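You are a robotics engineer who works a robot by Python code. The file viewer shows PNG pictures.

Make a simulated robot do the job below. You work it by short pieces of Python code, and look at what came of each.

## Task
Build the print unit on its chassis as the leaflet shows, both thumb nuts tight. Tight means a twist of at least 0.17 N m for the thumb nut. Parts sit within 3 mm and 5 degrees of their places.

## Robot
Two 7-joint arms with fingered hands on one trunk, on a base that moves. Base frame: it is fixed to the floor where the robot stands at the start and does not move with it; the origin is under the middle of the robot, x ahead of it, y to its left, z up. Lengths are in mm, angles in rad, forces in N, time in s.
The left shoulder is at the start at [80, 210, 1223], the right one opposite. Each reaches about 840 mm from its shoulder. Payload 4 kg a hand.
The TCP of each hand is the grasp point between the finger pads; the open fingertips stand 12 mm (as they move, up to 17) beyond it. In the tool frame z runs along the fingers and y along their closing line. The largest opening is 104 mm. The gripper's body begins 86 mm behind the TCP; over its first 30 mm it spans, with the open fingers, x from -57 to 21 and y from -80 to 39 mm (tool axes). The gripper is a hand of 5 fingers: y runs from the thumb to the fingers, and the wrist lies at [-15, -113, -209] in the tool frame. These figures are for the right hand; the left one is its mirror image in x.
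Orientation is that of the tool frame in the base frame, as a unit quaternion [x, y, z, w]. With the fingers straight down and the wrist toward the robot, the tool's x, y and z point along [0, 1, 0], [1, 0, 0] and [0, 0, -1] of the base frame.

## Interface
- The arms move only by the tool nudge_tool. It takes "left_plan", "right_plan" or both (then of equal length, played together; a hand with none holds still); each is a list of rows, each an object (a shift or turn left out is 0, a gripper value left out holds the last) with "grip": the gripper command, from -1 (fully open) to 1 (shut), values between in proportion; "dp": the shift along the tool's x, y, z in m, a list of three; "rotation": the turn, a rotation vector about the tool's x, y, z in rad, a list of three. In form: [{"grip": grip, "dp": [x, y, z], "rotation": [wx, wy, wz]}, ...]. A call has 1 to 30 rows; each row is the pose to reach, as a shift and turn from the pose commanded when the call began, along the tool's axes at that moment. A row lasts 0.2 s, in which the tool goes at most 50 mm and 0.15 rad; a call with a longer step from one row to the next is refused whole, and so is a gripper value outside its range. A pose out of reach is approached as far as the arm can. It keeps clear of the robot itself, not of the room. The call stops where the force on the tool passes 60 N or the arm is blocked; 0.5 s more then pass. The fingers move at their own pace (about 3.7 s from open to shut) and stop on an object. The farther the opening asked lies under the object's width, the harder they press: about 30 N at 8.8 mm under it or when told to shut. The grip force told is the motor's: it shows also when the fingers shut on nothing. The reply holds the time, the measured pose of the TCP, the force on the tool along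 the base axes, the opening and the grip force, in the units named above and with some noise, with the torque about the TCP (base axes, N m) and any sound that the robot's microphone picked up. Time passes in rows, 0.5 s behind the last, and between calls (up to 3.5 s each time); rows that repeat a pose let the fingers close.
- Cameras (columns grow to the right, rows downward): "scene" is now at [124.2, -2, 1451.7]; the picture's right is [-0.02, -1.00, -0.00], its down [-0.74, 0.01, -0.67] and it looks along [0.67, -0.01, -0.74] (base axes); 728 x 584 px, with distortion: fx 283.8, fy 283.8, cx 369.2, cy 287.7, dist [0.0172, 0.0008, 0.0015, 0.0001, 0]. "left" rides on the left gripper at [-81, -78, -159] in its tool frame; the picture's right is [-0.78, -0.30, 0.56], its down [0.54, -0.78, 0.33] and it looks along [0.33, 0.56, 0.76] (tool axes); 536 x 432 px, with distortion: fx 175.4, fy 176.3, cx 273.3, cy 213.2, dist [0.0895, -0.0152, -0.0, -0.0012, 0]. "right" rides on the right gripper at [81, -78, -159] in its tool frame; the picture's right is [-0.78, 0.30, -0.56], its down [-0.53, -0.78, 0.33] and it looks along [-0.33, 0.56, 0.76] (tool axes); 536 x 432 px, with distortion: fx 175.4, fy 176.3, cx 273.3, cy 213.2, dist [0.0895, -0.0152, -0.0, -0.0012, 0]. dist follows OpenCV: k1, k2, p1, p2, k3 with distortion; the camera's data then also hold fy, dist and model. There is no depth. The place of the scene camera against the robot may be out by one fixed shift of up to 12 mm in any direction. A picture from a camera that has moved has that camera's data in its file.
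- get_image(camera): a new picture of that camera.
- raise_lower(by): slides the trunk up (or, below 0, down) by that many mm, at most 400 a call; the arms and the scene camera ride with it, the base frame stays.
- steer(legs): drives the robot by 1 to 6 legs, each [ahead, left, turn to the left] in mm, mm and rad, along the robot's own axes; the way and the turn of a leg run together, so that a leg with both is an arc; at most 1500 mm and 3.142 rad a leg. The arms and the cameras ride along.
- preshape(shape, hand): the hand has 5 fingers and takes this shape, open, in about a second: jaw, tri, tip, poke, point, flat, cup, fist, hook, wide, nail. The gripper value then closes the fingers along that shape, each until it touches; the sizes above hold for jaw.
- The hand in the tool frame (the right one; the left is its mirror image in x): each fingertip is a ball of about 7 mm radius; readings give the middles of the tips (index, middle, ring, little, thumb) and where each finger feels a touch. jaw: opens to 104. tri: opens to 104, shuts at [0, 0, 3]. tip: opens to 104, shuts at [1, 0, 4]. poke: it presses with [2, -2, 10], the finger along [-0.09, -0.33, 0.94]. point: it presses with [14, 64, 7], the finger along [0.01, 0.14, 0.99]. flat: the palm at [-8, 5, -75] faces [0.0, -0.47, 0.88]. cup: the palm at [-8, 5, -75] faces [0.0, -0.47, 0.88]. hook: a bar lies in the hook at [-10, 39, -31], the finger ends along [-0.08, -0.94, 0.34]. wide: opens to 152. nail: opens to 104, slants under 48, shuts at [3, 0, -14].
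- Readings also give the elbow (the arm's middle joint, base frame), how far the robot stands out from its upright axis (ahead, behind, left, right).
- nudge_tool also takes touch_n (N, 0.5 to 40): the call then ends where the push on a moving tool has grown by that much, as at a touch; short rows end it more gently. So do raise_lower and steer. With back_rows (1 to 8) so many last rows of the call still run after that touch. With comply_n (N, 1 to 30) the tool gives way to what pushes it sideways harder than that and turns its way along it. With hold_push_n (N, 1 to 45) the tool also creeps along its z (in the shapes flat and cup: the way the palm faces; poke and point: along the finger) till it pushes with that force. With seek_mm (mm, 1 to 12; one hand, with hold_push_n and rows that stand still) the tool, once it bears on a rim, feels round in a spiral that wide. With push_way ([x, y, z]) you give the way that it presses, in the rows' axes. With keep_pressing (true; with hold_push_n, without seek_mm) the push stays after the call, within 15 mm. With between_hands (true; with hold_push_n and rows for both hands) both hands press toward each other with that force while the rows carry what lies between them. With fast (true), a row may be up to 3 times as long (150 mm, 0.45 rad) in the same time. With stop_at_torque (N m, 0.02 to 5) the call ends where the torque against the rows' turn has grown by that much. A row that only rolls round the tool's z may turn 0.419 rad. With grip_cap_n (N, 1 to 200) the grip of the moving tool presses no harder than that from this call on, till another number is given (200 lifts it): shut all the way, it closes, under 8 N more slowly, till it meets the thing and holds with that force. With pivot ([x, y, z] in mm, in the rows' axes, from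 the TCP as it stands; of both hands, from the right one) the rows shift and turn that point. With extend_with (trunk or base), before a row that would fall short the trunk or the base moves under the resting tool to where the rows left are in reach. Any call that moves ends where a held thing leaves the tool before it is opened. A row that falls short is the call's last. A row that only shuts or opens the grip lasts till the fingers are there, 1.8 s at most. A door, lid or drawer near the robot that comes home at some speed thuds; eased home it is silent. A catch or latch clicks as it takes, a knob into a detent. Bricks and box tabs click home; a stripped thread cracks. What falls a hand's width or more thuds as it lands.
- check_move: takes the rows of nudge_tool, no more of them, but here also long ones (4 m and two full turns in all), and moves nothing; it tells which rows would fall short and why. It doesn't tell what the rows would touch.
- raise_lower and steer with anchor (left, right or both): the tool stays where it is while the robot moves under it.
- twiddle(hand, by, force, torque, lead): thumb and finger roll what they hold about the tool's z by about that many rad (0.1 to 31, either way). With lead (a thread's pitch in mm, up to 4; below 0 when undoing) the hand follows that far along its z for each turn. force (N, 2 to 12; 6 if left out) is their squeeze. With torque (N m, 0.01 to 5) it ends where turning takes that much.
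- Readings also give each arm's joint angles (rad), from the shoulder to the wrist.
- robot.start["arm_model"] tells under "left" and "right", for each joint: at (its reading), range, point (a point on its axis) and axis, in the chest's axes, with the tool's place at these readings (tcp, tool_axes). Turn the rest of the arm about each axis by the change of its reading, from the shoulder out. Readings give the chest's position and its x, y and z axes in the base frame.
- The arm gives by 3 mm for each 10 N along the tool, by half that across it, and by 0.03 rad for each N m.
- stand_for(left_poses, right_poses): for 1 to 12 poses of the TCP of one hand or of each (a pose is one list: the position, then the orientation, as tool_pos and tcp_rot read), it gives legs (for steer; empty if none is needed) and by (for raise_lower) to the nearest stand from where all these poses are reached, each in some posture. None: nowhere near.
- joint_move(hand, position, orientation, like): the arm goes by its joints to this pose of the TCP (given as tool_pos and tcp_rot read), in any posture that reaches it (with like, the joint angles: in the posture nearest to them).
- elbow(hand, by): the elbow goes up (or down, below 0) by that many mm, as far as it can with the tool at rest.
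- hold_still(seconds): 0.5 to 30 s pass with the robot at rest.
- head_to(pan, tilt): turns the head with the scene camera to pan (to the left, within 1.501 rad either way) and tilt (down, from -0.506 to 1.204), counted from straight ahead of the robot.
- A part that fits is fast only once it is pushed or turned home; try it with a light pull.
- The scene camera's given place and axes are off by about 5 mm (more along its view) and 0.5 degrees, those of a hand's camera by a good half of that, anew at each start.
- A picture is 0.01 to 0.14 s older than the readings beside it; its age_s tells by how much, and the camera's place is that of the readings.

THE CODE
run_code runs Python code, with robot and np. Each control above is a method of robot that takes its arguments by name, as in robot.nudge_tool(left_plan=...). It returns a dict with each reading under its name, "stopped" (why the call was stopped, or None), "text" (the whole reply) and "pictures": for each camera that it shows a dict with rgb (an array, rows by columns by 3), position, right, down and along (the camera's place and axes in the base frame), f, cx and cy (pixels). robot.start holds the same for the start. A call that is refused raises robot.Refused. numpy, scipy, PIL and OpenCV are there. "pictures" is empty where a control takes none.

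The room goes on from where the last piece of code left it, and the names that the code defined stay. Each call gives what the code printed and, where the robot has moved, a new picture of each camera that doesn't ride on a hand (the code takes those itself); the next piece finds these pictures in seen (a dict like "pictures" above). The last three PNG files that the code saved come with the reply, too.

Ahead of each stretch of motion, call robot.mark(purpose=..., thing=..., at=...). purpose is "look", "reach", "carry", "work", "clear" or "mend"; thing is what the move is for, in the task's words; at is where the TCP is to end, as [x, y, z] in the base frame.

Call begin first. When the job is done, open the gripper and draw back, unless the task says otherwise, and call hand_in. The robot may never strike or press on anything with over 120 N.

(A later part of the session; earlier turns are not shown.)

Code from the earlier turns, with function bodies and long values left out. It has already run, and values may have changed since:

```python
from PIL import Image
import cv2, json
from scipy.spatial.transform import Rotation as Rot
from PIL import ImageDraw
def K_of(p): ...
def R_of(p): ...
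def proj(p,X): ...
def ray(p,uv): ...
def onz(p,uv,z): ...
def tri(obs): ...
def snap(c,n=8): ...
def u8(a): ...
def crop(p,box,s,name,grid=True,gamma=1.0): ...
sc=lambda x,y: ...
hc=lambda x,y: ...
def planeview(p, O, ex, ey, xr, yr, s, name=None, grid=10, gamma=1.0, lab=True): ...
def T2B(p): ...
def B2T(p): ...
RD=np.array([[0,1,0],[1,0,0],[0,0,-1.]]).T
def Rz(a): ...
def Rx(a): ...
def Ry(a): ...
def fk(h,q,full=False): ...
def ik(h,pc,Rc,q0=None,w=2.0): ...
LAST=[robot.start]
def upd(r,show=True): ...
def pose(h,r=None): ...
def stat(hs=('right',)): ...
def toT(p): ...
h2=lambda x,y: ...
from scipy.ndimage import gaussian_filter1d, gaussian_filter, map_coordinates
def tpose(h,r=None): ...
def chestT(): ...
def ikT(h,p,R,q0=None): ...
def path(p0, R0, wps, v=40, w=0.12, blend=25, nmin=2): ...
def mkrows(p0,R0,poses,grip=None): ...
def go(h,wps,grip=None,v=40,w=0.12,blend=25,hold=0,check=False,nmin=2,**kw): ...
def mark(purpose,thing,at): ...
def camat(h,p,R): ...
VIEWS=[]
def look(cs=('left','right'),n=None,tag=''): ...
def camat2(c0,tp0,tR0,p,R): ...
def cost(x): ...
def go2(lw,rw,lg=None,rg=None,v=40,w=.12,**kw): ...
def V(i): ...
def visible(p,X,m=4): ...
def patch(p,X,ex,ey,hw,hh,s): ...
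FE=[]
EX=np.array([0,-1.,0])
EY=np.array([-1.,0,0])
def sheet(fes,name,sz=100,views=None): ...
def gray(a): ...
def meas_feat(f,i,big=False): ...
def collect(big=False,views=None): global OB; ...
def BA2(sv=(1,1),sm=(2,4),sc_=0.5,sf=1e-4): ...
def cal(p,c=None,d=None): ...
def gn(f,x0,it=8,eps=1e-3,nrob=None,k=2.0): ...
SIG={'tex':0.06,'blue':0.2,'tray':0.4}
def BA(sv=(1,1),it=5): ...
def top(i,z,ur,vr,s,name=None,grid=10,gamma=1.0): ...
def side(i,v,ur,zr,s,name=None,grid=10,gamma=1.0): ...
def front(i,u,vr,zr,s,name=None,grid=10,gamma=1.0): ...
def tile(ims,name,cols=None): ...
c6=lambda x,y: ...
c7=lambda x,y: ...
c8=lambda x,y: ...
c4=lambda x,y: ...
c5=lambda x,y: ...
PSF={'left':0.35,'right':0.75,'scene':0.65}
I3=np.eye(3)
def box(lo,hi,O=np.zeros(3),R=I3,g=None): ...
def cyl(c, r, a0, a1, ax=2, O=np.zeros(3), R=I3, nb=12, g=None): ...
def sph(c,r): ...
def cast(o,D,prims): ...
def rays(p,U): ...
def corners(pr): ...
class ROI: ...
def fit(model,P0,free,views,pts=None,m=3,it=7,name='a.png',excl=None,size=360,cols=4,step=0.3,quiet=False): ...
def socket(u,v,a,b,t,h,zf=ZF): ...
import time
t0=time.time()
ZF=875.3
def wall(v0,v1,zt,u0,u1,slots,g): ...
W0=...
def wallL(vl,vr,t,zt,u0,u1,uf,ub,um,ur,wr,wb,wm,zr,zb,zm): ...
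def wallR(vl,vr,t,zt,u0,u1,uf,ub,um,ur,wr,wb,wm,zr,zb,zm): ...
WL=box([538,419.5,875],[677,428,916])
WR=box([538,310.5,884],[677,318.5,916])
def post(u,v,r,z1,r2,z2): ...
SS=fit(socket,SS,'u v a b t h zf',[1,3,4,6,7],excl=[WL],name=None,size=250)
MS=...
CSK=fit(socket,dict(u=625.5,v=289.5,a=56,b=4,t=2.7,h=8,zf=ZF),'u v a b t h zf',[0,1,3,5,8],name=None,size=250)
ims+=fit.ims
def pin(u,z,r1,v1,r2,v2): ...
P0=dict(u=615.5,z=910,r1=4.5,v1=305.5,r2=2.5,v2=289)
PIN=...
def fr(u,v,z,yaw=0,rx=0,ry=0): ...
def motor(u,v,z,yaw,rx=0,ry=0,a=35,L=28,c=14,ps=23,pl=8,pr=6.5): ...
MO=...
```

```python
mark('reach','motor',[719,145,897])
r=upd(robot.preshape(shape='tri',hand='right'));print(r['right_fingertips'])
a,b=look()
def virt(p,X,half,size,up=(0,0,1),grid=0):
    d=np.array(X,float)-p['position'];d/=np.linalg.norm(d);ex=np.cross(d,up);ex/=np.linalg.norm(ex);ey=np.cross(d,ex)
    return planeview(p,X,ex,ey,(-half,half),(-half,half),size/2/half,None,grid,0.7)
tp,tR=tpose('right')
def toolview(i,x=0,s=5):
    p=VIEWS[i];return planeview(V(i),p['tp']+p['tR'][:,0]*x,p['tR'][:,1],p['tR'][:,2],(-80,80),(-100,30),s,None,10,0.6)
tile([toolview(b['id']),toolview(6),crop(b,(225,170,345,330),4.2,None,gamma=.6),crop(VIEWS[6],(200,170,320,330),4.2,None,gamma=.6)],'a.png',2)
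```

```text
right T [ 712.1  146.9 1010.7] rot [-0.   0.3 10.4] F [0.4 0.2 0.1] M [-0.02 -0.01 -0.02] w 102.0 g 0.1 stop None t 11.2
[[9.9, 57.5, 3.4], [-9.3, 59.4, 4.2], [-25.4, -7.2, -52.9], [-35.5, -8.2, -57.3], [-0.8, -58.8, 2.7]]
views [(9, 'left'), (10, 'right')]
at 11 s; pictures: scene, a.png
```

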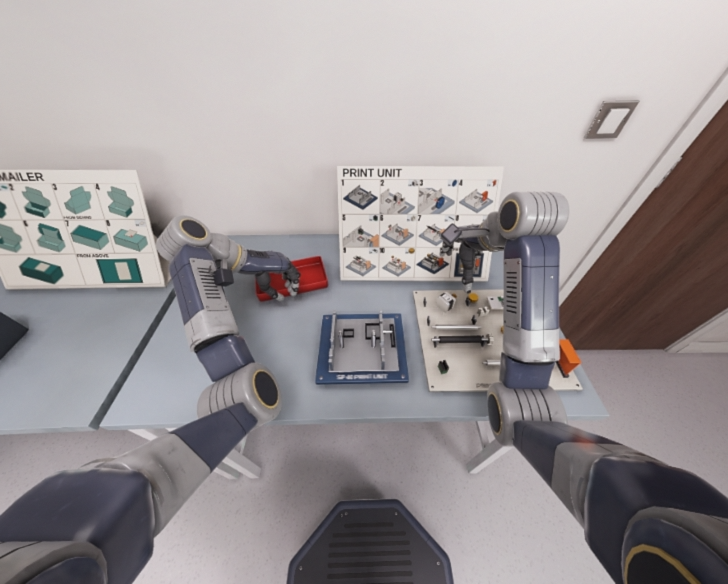

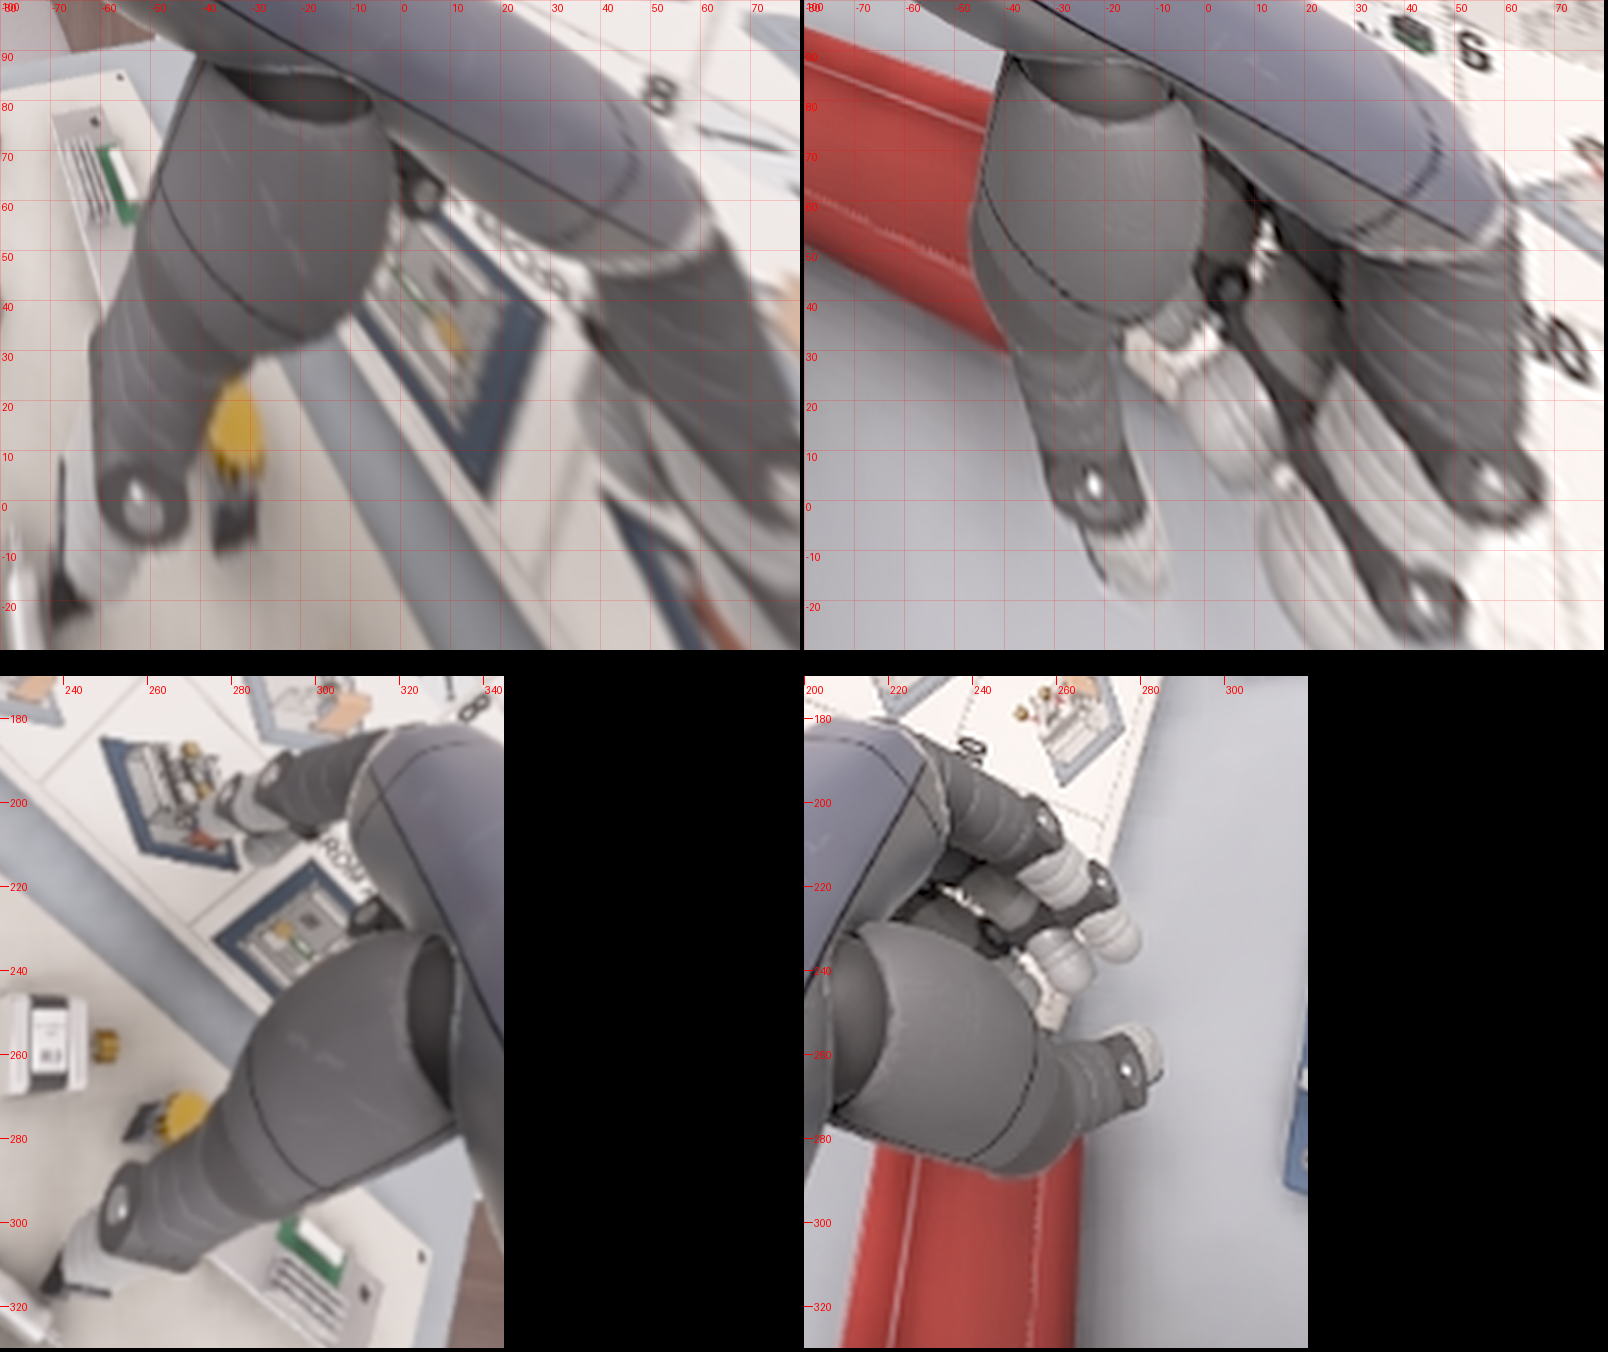

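```python
def addtex(X,hw,hh,ri,ex=EX,ey=EY,s=2,sg=1.0):
    f=dict(X=np.array(X,float),ex=ex,ey=ey,hw=hw,hh=hh,s=s,kind='tex',n=len(FE))
    a,G=patch(V(ri),f['X'],ex,ey,hw+12,hh+12,s);k=int(12*s);f['ref']=gaussian_filter(gray(a),2*s)[k:-k,k:-k].copy();FE.append(f)
for vv in (410,375,340,310): addtex([525.5,vv,870.9],15,9,6)
def localize(i,verbose=True):
    p=VIEWS[i];p.setdefault('d',np.zeros(6))
    for rep in range(2):
        ob=[(f['X'],uv,SIG[f['kind']]) for f in FE for uv in [meas_feat(f,i)] if uv is not None]
        ob=[o for o in ob if np.linalg.norm(proj(V(i),o[0])-o[1])<(4,1)[rep]]
        if len(ob)<2: print('few features',i);return
        X=np.array([o[0] for o in ob]);uv=np.array([o[1] for o in ob]);sg=np.array([o[2] for o in ob])
        f=lambda d:np.r_[((proj(cal(p,None,d),X)-uv)/sg[:,None]).ravel(),d/0.8]
        p['d'],sd,r=gn(f,p['d'],8,nrob=2*len(ob))
    if verbose: print('loc',i,p['cam'],len(ob),'chi %.1f'%np.sqrt(np.mean(r*r)),p['d'].round(2),sd[:3].round(2))
def lookl(cs=('left','right')):
    out=look(cs)
    for p in out: localize(p['id'])
    return [p['id'] for p in out]
collect(views=range(9));BA();localize(9);localize(10)
print(V(7)['position'],V(9)['position'],V(8)['position'],V(10)['position'])
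def gval(w): return float(np.clip(1-2*w/104,-1,1))
Gm=Rx(-38)@RD
Om,Rm=fr(718.8,145.15,885.3,36.9)
gl=np.array([0,5.5,8.5])-Gm@[0,0,3.5]
pg=Om+Rm@gl;Rg=Rm@Gm;print(pg)
pp=np.array([638.2,333.6,892.8])+gl
go('right',[(pg+[0,0,45],Rg),(pg,Rg),(pg+[0,0,70],Rg),(pp+[0,0,70],Gm),(pp,Gm)],check=True)
print(ikT('right',pp,Gm));print(ikT('right',pp+[0,0,70],Gm)[:2])
```

```text
chi2 187.95217965070069 201
0 scene 18 rms 0.08 tex 0.02 [-0.1  0.1  0.2 -0.   0.1  0. ]
1 left 19 rms 0.09 tex 0.02 [ 0.5  0.1 -0.1 -0.1  0.3  0.2]
2 right 10 rms 0.13 tex 0.03 [-0.6 -0.4  0.2 -0.2 -0.2  0.2]
3 scene 20 rms 0.1 tex 0.08 [ 0.  -0.1 -0.2  0.  -0.1 -0.1]
4 left 11 rms 0.14 tex 0.03 [-0.1 -0.5  0.4 -0.9 -0.1  0. ]
5 right 11 rms 0.09 tex 0.03 [ 0.4 -0.4 -0.8 -0.4  0.7 -0.6]
6 left 18 rms 0.08 tex 0.04 [ 0.9  0.4 -0.8  1.3 -0.2 -0.2]
7 left 19 rms 0.21 tex 0.04 [-1.  -0.1  0.2 -1.  -0.2  0. ]
8 right 9 rms 0.07 tex 0.04 [-0.1  0.8  0.8  0.6 -0.3  0.3]
scene [ 1.3  0.4 -1.3  1.2 -3.6 -8.1 -0.  -0. ] [1.6 1.9 1.9 2.  1.9 1.7 0.3 0.3]
left [ 1.8 -0.6  0.9  0.2 -6.8  2.1 -0.2 -0.4] [1.2 1.1 1.2 1.4 1.2 1.6 0.1 0.1]
right [-0.  -0.2 -1.5  2.   0.6  0.8 -0.1  0.2] [1.2 1.2 1.3 1.7 1.6 1.6 0.2 0.2]
loc 9 left 20 chi 1.0 [-1.01 -0.08  0.22 -1.03 -0.31 -0.01] [0.16 0.08 0.11]
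loc 10 right 9 chi 0.6 [-0.27  0.86  1.    0.7  -0.16  0.08] [0.2  0.22 0.2 ]
[ 605.716  582.906 1094.997] [ 605.678  582.892 1094.984] [ 620.569  213.356 1171.564] [ 620.537  213.401 1171.762]
[714.204 151.271 896.558]
18 every row is in reach
right fingertips at the last pose, as now bent (base frame): [[745.0, 225.0, 896.0], [744.0, 211.0, 906.0], [682.0, 244.0, 961.0], [679.0, 238.0, 971.0], [629.0, 238.0, 902.0]]
(array([-0.414,  0.72 , -0.656,  1.232, -0.496, -1.856,  0.568]), np.float64(0.026200454198260118), array([[ 216.366,  139.618, 1293.665],
       [ 216.334,  139.603, 1223.664],
       [ 270.62 ,  163.882, 1156.004],
       [ 391.122,  204.481,  987.771],
       [ 427.467,  285.801, 1028.679],
       [ 524.681,  458.201, 1078.195],
       [ 566.887,  423.782, 1034.123]]))
(array([-0.433,  0.823, -0.603,  1.319, -0.508, -1.987,  0.429]), np.float64(0.02516071379888556))
at 11 s; pictures: scene
```

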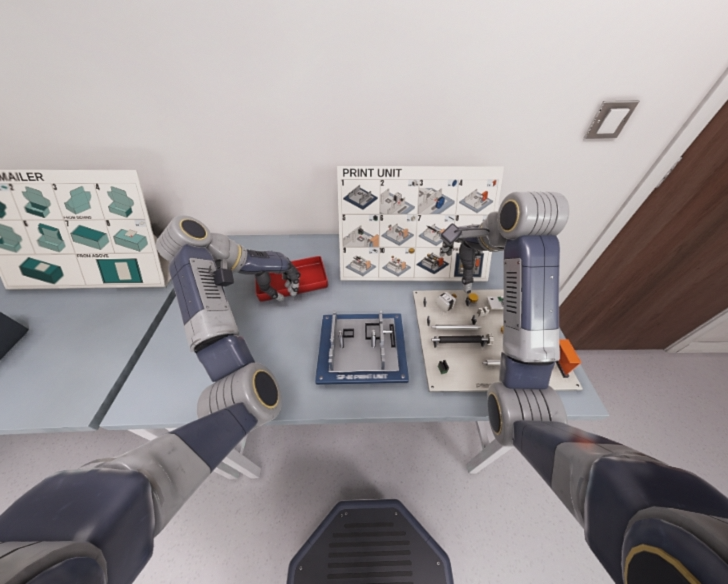

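```python
SS=fit(socket,SS,'u v a b t h zf',[1,3,4,6,7],excl=[WL],name=None)
MS=fit(socket,MS,'u v a b t h zf',[4,5,6,7,8],excl=lambda i:[WR] if i in(5,8) else None,name=None)
CSK=fit(socket,CSK,'u v a b t h zf',[0,1,3,5,8],name=None)
MO=fit(motor,{**MO,'L':29,'a':35,'ps':27,'pl':8},'u v z yaw c ps pl pr',[0,1,2,3,5,6,7,8],name=None)
HE={}
def handeye():
    ts=[];Rs=[]
    for p in VIEWS:
        if p['cam']=='right' and 'd' in p:
            q=cal(p);Rc=R_of(q);ts.append(Rc@(p['tp']-q['position']));Rs.append(Rc@p['tR'])
    HE['t']=np.mean(ts,0);HE['R']=Rot.from_matrix(np.array(Rs)).mean().as_matrix();print('HE',len(ts),HE['t'],np.std(ts,0))
def vpose(i):
    q=V(i);Rc=R_of(q);return q['position']+Rc.T@HE['t'],Rc.T@HE['R']
handeye();EST=[vpose(10)]
def rv(R): return np.degrees(Rot.from_matrix(R).as_rotvec())
def mv(wps,grip=None,v=40,w=0.12,blend=25,hold=0,nmin=2,check=False,**kw):
    p0,R0=EST[0]
    ps=path(p0,R0,wps,v,w,blend,nmin) if wps else [(p0,R0)];ps+=[ps[-1]]*hold
    if callable(grip): grip=[grip(p) for p,R in ps]
    rows=mkrows(p0,R0,ps,grip)
    if check: print(len(rows),robot.check_move(right_plan=rows)['text'].split('\n')[0]);return
    r=upd(robot.nudge_tool(right_plan=rows,**kw),False);r.pop("right joints allow a turn about the tool's z of",None);stat()
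    pm,Rm_=tpose('right');EST[0]=ps[-1]
    print('    read-aim',(pm-ps[-1][0]).round(1),rv(Rm_@ps[-1][1].T).round(2))
    if r['stopped'] or 'hold_push_n' in kw or 'comply_n' in kw or np.linalg.norm(pm-ps[-1][0])>5: EST[0]=(pm,Rm_)
    return r
def see(cs=('left','right'),setest=True):
    ids=lookl(cs)
    for i in ids:
        if VIEWS[i]['cam']=='right':
            p,R=vpose(i);print('vis pose',p.round(2),'vis-aim',(p-EST[0][0]).round(2),rv(R@EST[0][1].T).round(2))
            if setest: EST[0]=(p,R)
    return ids
def tips():
    p,R=EST[0];return np.array(LAST[0]['right_fingertips'])@R.T+p
Om,Rm=fr(MO['u'],MO['v'],885.3,MO['yaw']);pg=Om+Rm@gl;Rg=Rm@Gm
mark('reach','motor',pg)
r=mv([(pg+[0,0,30],Rg)],grip=gval(54),v=30);print(r['right_fingertips'])
il,ir=see()
tp=tips();pr=[sph(tp[k],7) for k in (0,1,4)]+motor(**MO)
pts=np.concatenate([corners(a) for a in pr]+[[tp[4]+[-20,0,40]]])
tile([ROI(i,pts,12).show(pr,700,0.6) for i in (il,ir)],'a.png')
```

```text
rms 9.5 u=633.61(0.02) v=391.62(0.02) a=14.81(0.03) b=20.87(0.04) t=2.83(0.02) h=7.77(0.09) zf=875.58(0.07)
rms 12.8 u=638.23(0.02) v=333.57(0.02) a=35.50(0.04) b=29.77(0.04) t=3.24(0.03) h=5.98(0.07) zf=876.32(0.04)
rms 13.9 u=625.52(0.04) v=288.05(0.03) a=55.13(0.09) b=3.48(0.04) t=2.90(0.04) h=5.68(0.16) zf=876.20(0.12)
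rms 21.3 u=718.87(0.05) v=144.97(0.05) z=884.64(0.06) yaw=36.89(0.09) c=14.42(0.10) ps=28.51(0.28) pl=6.95(0.38) pr=6.59(0.20)
HE 4 [ -2.126  35.511 193.805] [0.164 0.589 0.437]
right T [715.1 151.3 926.9] rot [-36.8 -12.6  35.6] F [-0.8 -0.   0.2] M [ 0.01 -0.01  0.01] w 53.5 g 0.0 stop None t 13.3
    read-aim [0.8 0.2 0.3] [-0.02 -0.36  0.19]
[[9.4, 34.4, 4.0], [-9.1, 33.8, 4.5], [-25.7, -7.0, -54.3], [-36.1, -7.5, -61.7], [-0.5, -34.8, 2.3]]
views [(11, 'left'), (12, 'right')]
loc 11 left 18 chi 0.9 [-0.96  0.    0.3  -1.04 -0.11 -0.15] [0.17 0.09 0.12]
loc 12 right 10 chi 1.9 [-0.72  0.35 -0.24 -0.36  1.65 -0.48] [0.15 0.2  0.23]
vis pose [714.87 152.29 926.74] vis-aim [0.6  1.2  0.19] [-0.01 -0.31  0.07]
at 13 s; pictures: scene, a.png
```

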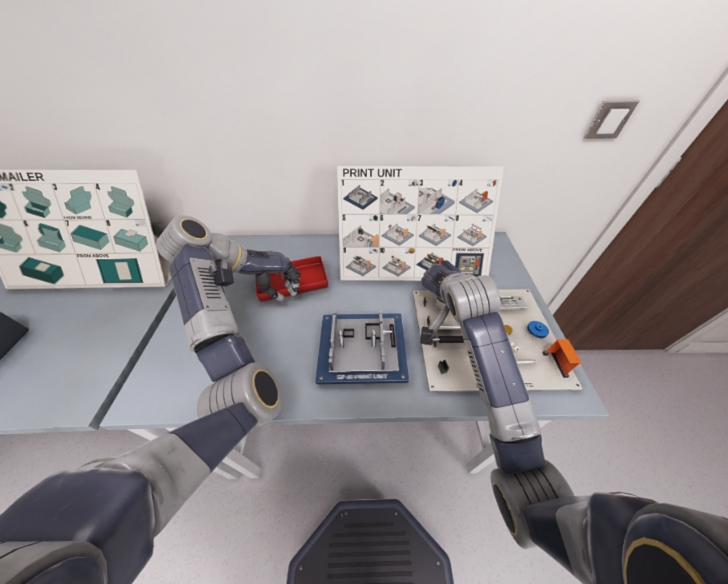

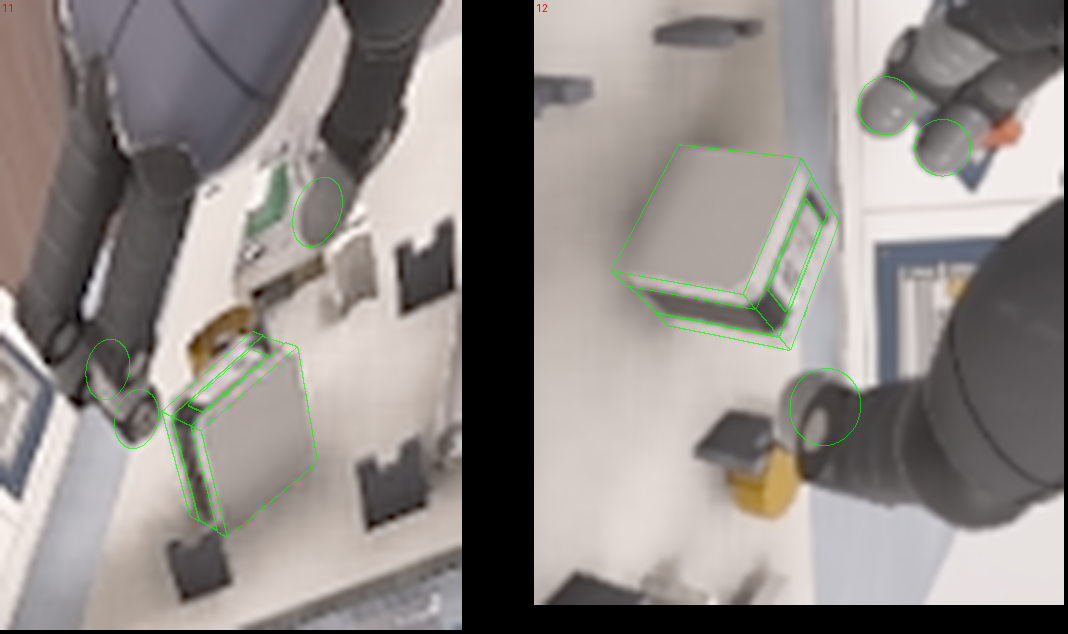

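```python
gl=np.array([0,7.0,8.0])-Gm@[0,0,3.5];pg=Om+Rm@gl
r=mv([(pg,Rg)],grip=gval(44),v=12)
r=mv(None,grip=1,hold=1,grip_cap_n=22);print(r['right_fingertips'])
```

```text
right T [714.2 150.4 895. ] rot [-36.7 -12.2  35.6] F [-1.   0.2 -0.2] M [ 0.02  0.   -0.02] w 44.2 g 0.0 stop None t 14.6
    read-aim [ 0.8 -1.9 -1.1] [-0.05  0.05  0.04]
right T [713.7 150.7 895.2] rot [-36.7 -12.2  35.6] F [0.3 0.9 0.2] M [0.   0.05 0.  ] w 27.6 g 22.0 stop None t 16.1
    {'left_mean force': [-0.2, 0.08, -0.07], 'right_mean force': [0.18, 0.27, 0.01], 'right_touch': [[8.2, 16.9, 4.4], [-8.8, 16.6, 4.6], None, None, [-0.2, -17.6, 3.2]]}
    read-aim [ 0.4 -1.6 -0.9] [-0.05  0.05  0.04]
[[7.5, 20.5, 4.0], [-8.9, 22.0, 4.2], [-24.5, -7.1, -62.0], [-35.3, -6.7, -67.3], [0.4, -23.6, 3.0]]
at 16 s; pictures: scene
```

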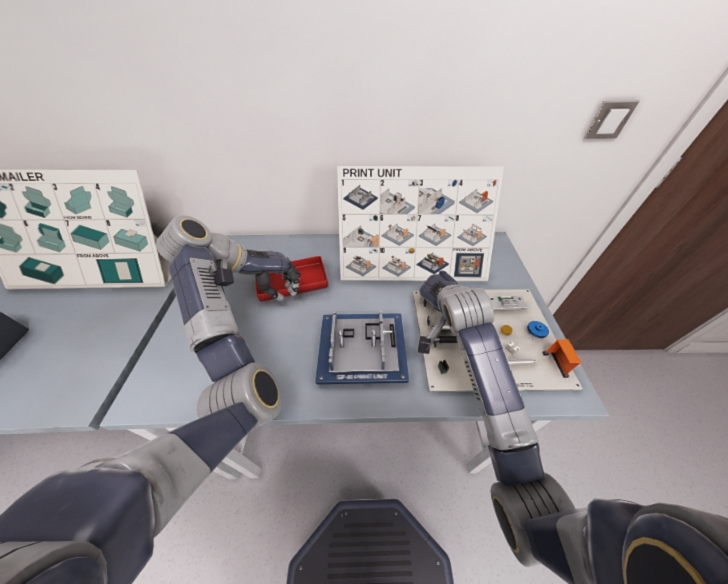

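```python
il,ir=see()
def fing(ext=1):
    p,R=EST[0];T=np.array(LAST[0]['right_fingertips']);out=[]
    for k in range(5):
        if T[k][2]<-35: continue
        sg=-1 if k==4 else 1
        for s_ in (0,6,12,18,25,32,40,50):
            d=np.array([0,sg*s_*(0.42 if k==4 else 0.7),-s_*(0.9 if k==4 else 0.7)])
            out.append(sph(p+R@(T[k]+d),(8.3 if k==4 else 7)+ext+s_*0.08))
    return out
M1=fit(motor,MO,'u v z yaw rx ry',[il,ir],excl=fing(),size=600)
print(LAST[0]['text'])
```

```text
views [(13, 'left'), (14, 'right')]
loc 13 left 20 chi 2.1 [-1.    0.04  0.28 -1.02 -0.39 -0.34] [0.16 0.08 0.12]
loc 14 right 9 chi 1.6 [ 0.5   0.26  0.54  0.3   1.14 -0.81] [0.17 0.18 0.22]
vis pose [712.86 152.37 895.76] vis-aim [-0.52  0.08 -0.3 ] [-0.01  0.18 -0.05]
rms 25.4 u=718.27(0.23) v=147.36(0.22) z=888.17(0.15) yaw=39.81(0.35) rx=-2.93(0.21) ry=-6.06(0.26)
clock: 16.1
left_tool_pos: [792.3, 413.2, 936.1]
left_tcp_rot: [0.977, 0.202, -0.044, 0.054]
left_wrist_force: [-0.1, -0.2, -1.2]
left_mean force: [-0.2, 0.08, -0.07]
left_moment: [0.0, 0.01, 0.0]
left_width: 16.0
left_grip_force: 0.0
left_shape: jaw
left_fingertips: [[-5.7, 14.4, 4.0], [11.3, 15.3, 4.0], [27.2, 15.6, 0.5], [43.2, 18.0, -11.8], [0.4, -14.5, 3.1]]
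left_joint angles: [-0.047, 0.845, 0.513, 1.18, 0.374, -1.838, -1.176]
left_elbow: [509.0, 462.5, 1012.2]
right_tool_pos: [728.9, 29.2, 895.2]
right_tcp_rot: [0.492, 0.808, -0.17, 0.278]
right_wrist_force: [0.4, 0.8, 0.2]
right_mean force: [0.18, 0.27, 0.01]
right_moment: [0.01, 0.05, 0.0]
right_width: 27.6
right_grip_force: 22.0
right_shape: tri
right_fingertips: [[7.5, 20.5, 4.0], [-8.9, 22.0, 4.2], [-24.5, -7.1, -62.0], [-35.3, -6.7, -67.3], [0.4, -23.6, 3.0]]
right_touch: [[8.2, 16.9, 4.4], [-8.8, 16.6, 4.6], -, -, [-0.2, -17.6, 3.2]]
right_joint angles: [0.236, 0.316, -0.421, 1.696, -0.093, -1.121, -0.641]
right_elbow: [307.9, 61.1, 933.3]
right joints allow a turn about the tool's z of: [3.316, -3.316]
trunk travel left (down, up): [-598.0, 242.0]
robot x, y, heading: [189.7, 319.0, -0.162]
stands out: [648.0, 270.0, 376.0, 289.0]
chest position: [195.3, 319.9, 1223.0]
chest axes: [[0.9872, -0.1593, -0.0029], [0.1593, 0.9872, -0.0002], [0.0029, -0.0003, 1.0]]
head pan, tilt: [-0.016, 0.831]
at 16 s; pictures: a.png
```

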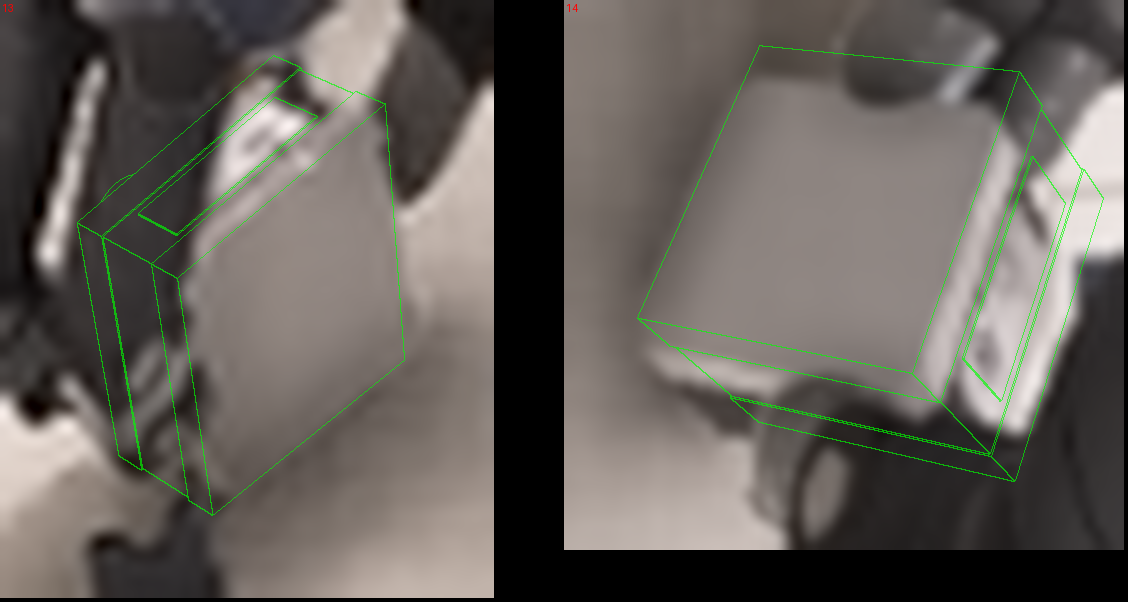

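```python
def show(prims,views,m=8,size=600,name='a.png',gamma=.6,pts=None,cols=None):
    pts=np.concatenate([corners(a) for a in prims]) if pts is None else pts
    ims=[ROI(i,pts,m).show(prims,size,gamma) for i in views]
    if name: tile(ims,name,cols)
    return ims
tp=tips();show([sph(tp[k],7) for k in (0,1,4)]+motor(**MO),[13,14],size=750)
```

```text
at 16 s; pictures: a.png
```

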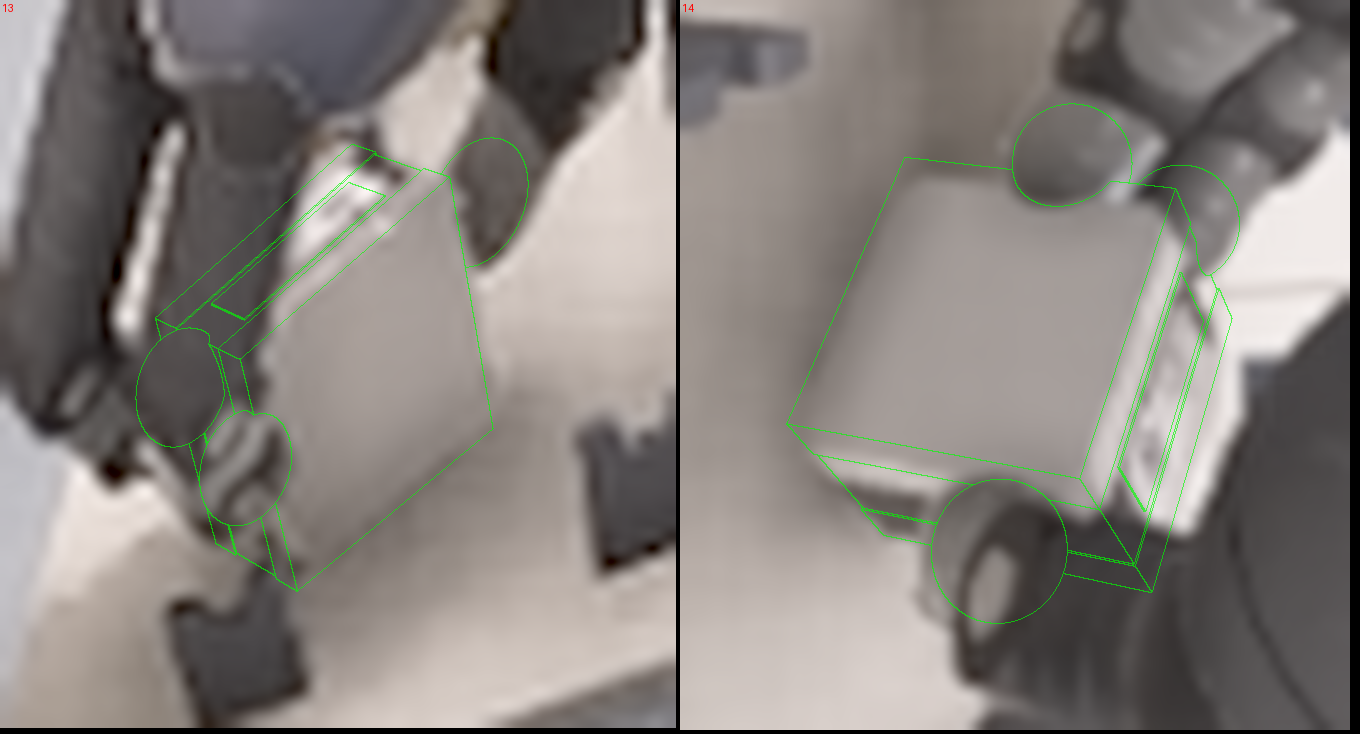

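```python
pp=np.array([638.2+1.2,333.6,892.9])+gl
mark('carry','motor',pp)
r=mv([(pg+[0,0,70],Rg),(pp+[3,4,62],Gm),(pp+[0,4,44],Gm)],v=28,w=.1)
print(r['right_fingertips'])
il,ir=see()
def carryP(P,i0,i1):
    (p0,R0),(p1,R1)=[vpose(i) if isinstance(i,int) else i for i in (i0,i1)]
    O,R=fr(P['u'],P['v'],P['z'],P['yaw'],P.get('rx',0),P.get('ry',0));D=R1@R0.T
    O=D@(O-p0)+p1;e=Rot.from_matrix(D@R).as_euler('XYZ',degrees=True)
    return {**P,'u':O[0],'v':O[1],'z':O[2],'rx':e[0],'ry':e[1],'yaw':e[2]}
M1=carryP({**MO,'u':717.9,'v':144.3,'z':885.2},14,ir);print(M1)
CHS=wallL(**W0)+wallR(**W0)+[a[:5]+(52,) for a in socket(**SS)]+[a[:5]+(53,) for a in socket(**MS)]+[a[:5]+(54,) for a in socket(**CSK)]+post(600.6,405.4,5,926,3,938)+post(600.6,333.3,5,926,3,938)+pin(**PIN)
def cs_(pr): return np.concatenate([corners(a) for a in pr])
show(motor(**M1)+CHS,[il,ir],m=35,size=800,pts=cs_(motor(**M1)))
```

```text
right T [640.2 345.3 947.4] rot [-37.8  -0.    0.4] F [ 1.  -0.2 -1.6] M [ 0.   -0.01 -0.01] w 26.9 g 21.9 stop None t 19.7
    {'right_touch': [[8.7, 17.5, 3.5], [-8.9, 17.4, 3.9], None, None, [0.9, -17.6, 3.2]]}
    read-aim [ 0.8 -1.5 -0.3] [0.25 0.08 0.34]
[[9.0, 20.9, 4.1], [-9.1, 21.4, 4.5], [-25.4, -4.9, -65.1], [-37.1, -6.3, -71.3], [0.4, -23.6, 3.0]]
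views [(15, 'left'), (16, 'right')]
loc 15 left 17 chi 1.3 [-0.13  0.71 -0.28  0.34  1.61 -0.92] [0.17 0.1  0.12]
loc 16 right 10 chi 1.2 [ 1.35  1.19 -0.04  0.28 -0.77 -0.51] [0.15 0.15 0.14]
vis pose [639.75 345.16 947.48] vis-aim [ 0.35 -1.6  -0.17] [0.11 0.19 0.09]
{'u': np.float64(638.9492564572018), 'v': np.float64(335.67482556323455), 'z': np.float64(936.9263800359586), 'yaw': np.float64(0.1402371738867375), 'rx': np.float64(0.013766299615304685), 'ry': np.float64(0.038349686764458824), 'a': 35, 'L': 29, 'c': 14.42274496421337, 'ps': 28.514557404603295, 'pl': 6.947400262232058, 'pr': 6.586581668696116}
at 20 s; pictures: scene, a.png
```

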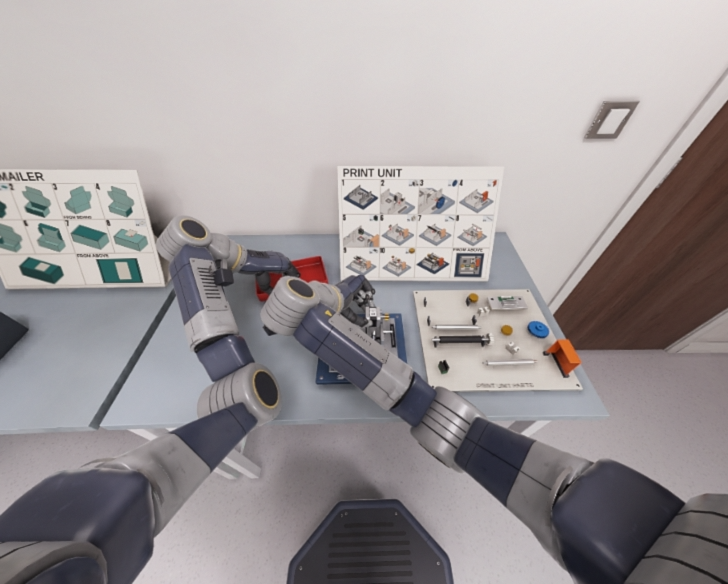

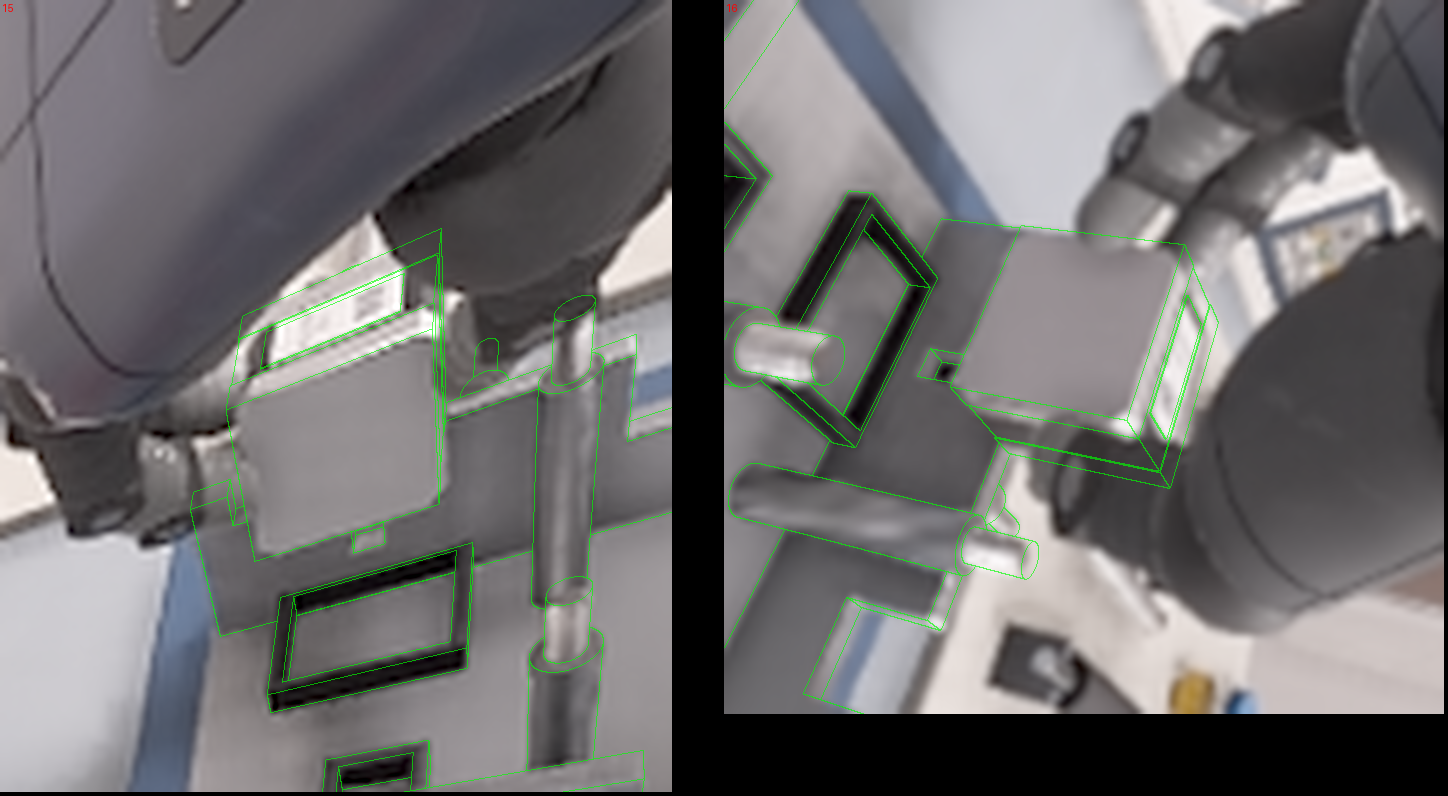

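```python
def near(prims,i_list,pts,m=8):
    keep=[]
    for pr in prims:
        c=corners(pr)
        for i in i_list:
            a=proj(V(i),pts);b=proj(V(i),c);b=b[b[:,0]>-9e3]
            if len(b) and (b.max(0)>a.min(0)-m).all() and (b.min(0)<a.max(0)+m).all(): keep.append(pr);break
    return keep
def fitp(model,P,free,views,bg=None,**kw):
    pts=kw.pop('pts',None);pts=cs_(model(**P)) if pts is None else pts
    b=near(CHS if bg is None else bg,views,pts)
    return fit(lambda **k:model(**k)+b,P,free,views,pts=pts,**kw)
def motor(u,v,z,yaw,rx=0,ry=0,a=35,L=28,c=14,ps=23,pl=8,pr=6.5):
    O,R=fr(u,v,z,yaw,rx,ry);h=a/2
    return [box([-h,-L/2,-h],[h,-c/2,h],O,R),box([-h,c/2,-h+1.2],[h,L/2,h-1.2],O,R,g=30),box([-h+1.2,c/2,-h],[h-1.2,L/2,h],O,R,g=30),box([-h+.2,-c/2,-h+.2],[h-.2,c/2,h-.2],O,R),box([-12,-5.5,h-1],[12,5.5,h],O,R),cyl([0,0],2.5,-ps,-L/2,1,O,R,4),cyl([0,0],pr,-ps-pl,-ps,1,O,R,6)]
isc,=lookl(('scene',))
p,R=EST[0];body=[box([-40,-60,-130],[20,45,-48],p,R)]
M2=fitp(motor,M1,'u v z yaw rx ry',[il,ir,isc],excl=fing()+body,size=520,m=2)
M3=fitp(motor,M1,'u v z',[il,ir,isc],excl=fing()+body,size=520,m=2,name='b.png')
```

```text
views [(17, 'scene')]
loc 17 scene 17 chi 0.5 [ 0.05  0.24  0.02 -0.19 -0.01 -0.18] [0.36 0.45 0.41]
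rms 10.6 u=638.63(0.08) v=334.41(0.09) z=936.07(0.08) yaw=1.40(0.19) rx=1.01(0.18) ry=0.26(0.18)
rms 11.0 u=638.15(0.08) v=335.13(0.09) z=936.62(0.08)
at 20 s; pictures: a.png, b.png
```

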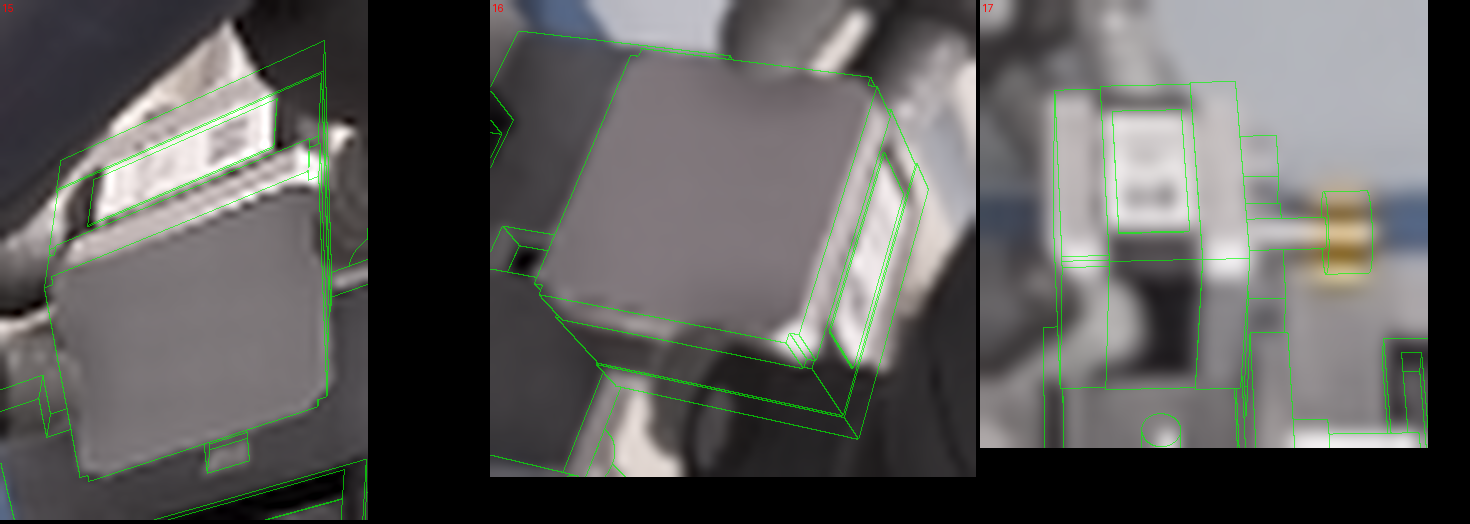

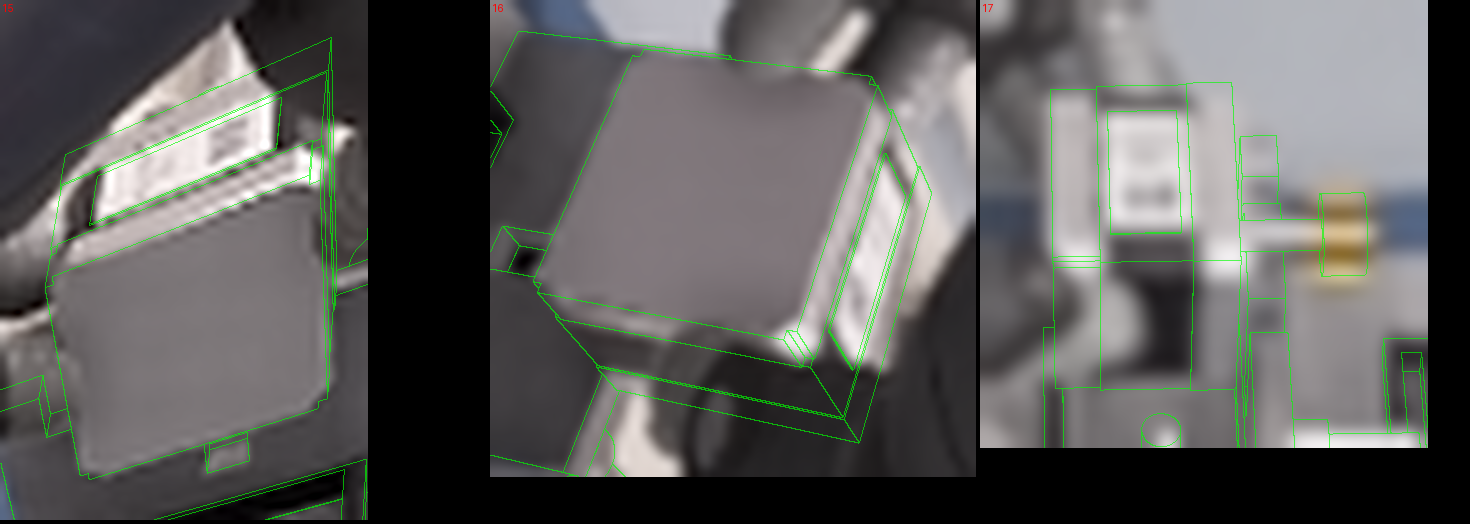

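```python
def aim(P,u,v,z,yaw=0,rx=0,ry=0,k=1.0):
    O,R=fr(P['u'],P['v'],P['z'],P.get('yaw',0),P.get('rx',0),P.get('ry',0));O2,R2=fr(u,v,z,yaw,rx,ry)
    D=Rot.from_rotvec(k*Rot.from_matrix(R2@R.T).as_rotvec()).as_matrix();p,Rt=EST[0]
    return O2+D@(p-O),D@Rt
i0=ir
r=mv([aim(M2,638.2,333.7,902.5,k=.7)],v=6,touch_n=4)
il,ir,isc=see(('left','right','scene'))
M1=carryP(M2,i0,ir);p,R=EST[0];body=[box([-40,-60,-130],[20,45,-48],p,R)]
print({k:round(M1[k],2) for k in 'u v z yaw rx ry'.split()})
M2=fitp(motor,M1,'u v z yaw rx ry',[il,ir,isc],excl=fing()+body,m=2,name=None)
show(motor(**M2)+CHS,[il,ir,isc],m=14,size=600,pts=cs_(motor(**M2)))
```

```text
right T [640.  343.6 913.9] rot [-38.5  -0.2  -0.7] F [ 0.2 -0.3 -1.5] M [ 0.05 -0.    0.02] w 27.4 g 21.8 stop None t 21.6
    {'right_touch': [[7.6, 17.1, 3.7], [-8.3, 16.9, 3.3], None, None, [0.9, -18.3, 2.5]]}
    read-aim [ 0.6 -1.   0.1] [ 0.06 -0.42  0.26]
views [(18, 'left'), (19, 'right'), (20, 'scene')]
loc 18 left 16 chi 1.0 [-0.19  0.37 -0.19  0.42  2.04 -0.25] [0.19 0.13 0.19]
loc 19 right 9 chi 1.1 [ 0.49  0.94 -1.12  1.09  1.3  -0.12] [0.16 0.15 0.18]
loc 20 scene 19 chi 0.5 [-0.01  0.3   0.07 -0.14 -0.03 -0.21] [0.35 0.44 0.4 ]
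vis pose [639.76 343.92 913.84] vis-aim [ 0.29 -0.65  0.06] [ 0.08 -0.32  0.16]
{'u': np.float64(638.59), 'v': np.float64(333.07), 'z': np.float64(902.54), 'yaw': np.float64(0.58), 'rx': np.float64(0.39), 'ry': np.float64(-0.24)}
rms 12.6 u=638.70(0.11) v=333.64(0.12) z=902.68(0.11) yaw=0.86(0.24) rx=0.72(0.23) ry=-0.54(0.26)
at 22 s; pictures: scene, a.png
```

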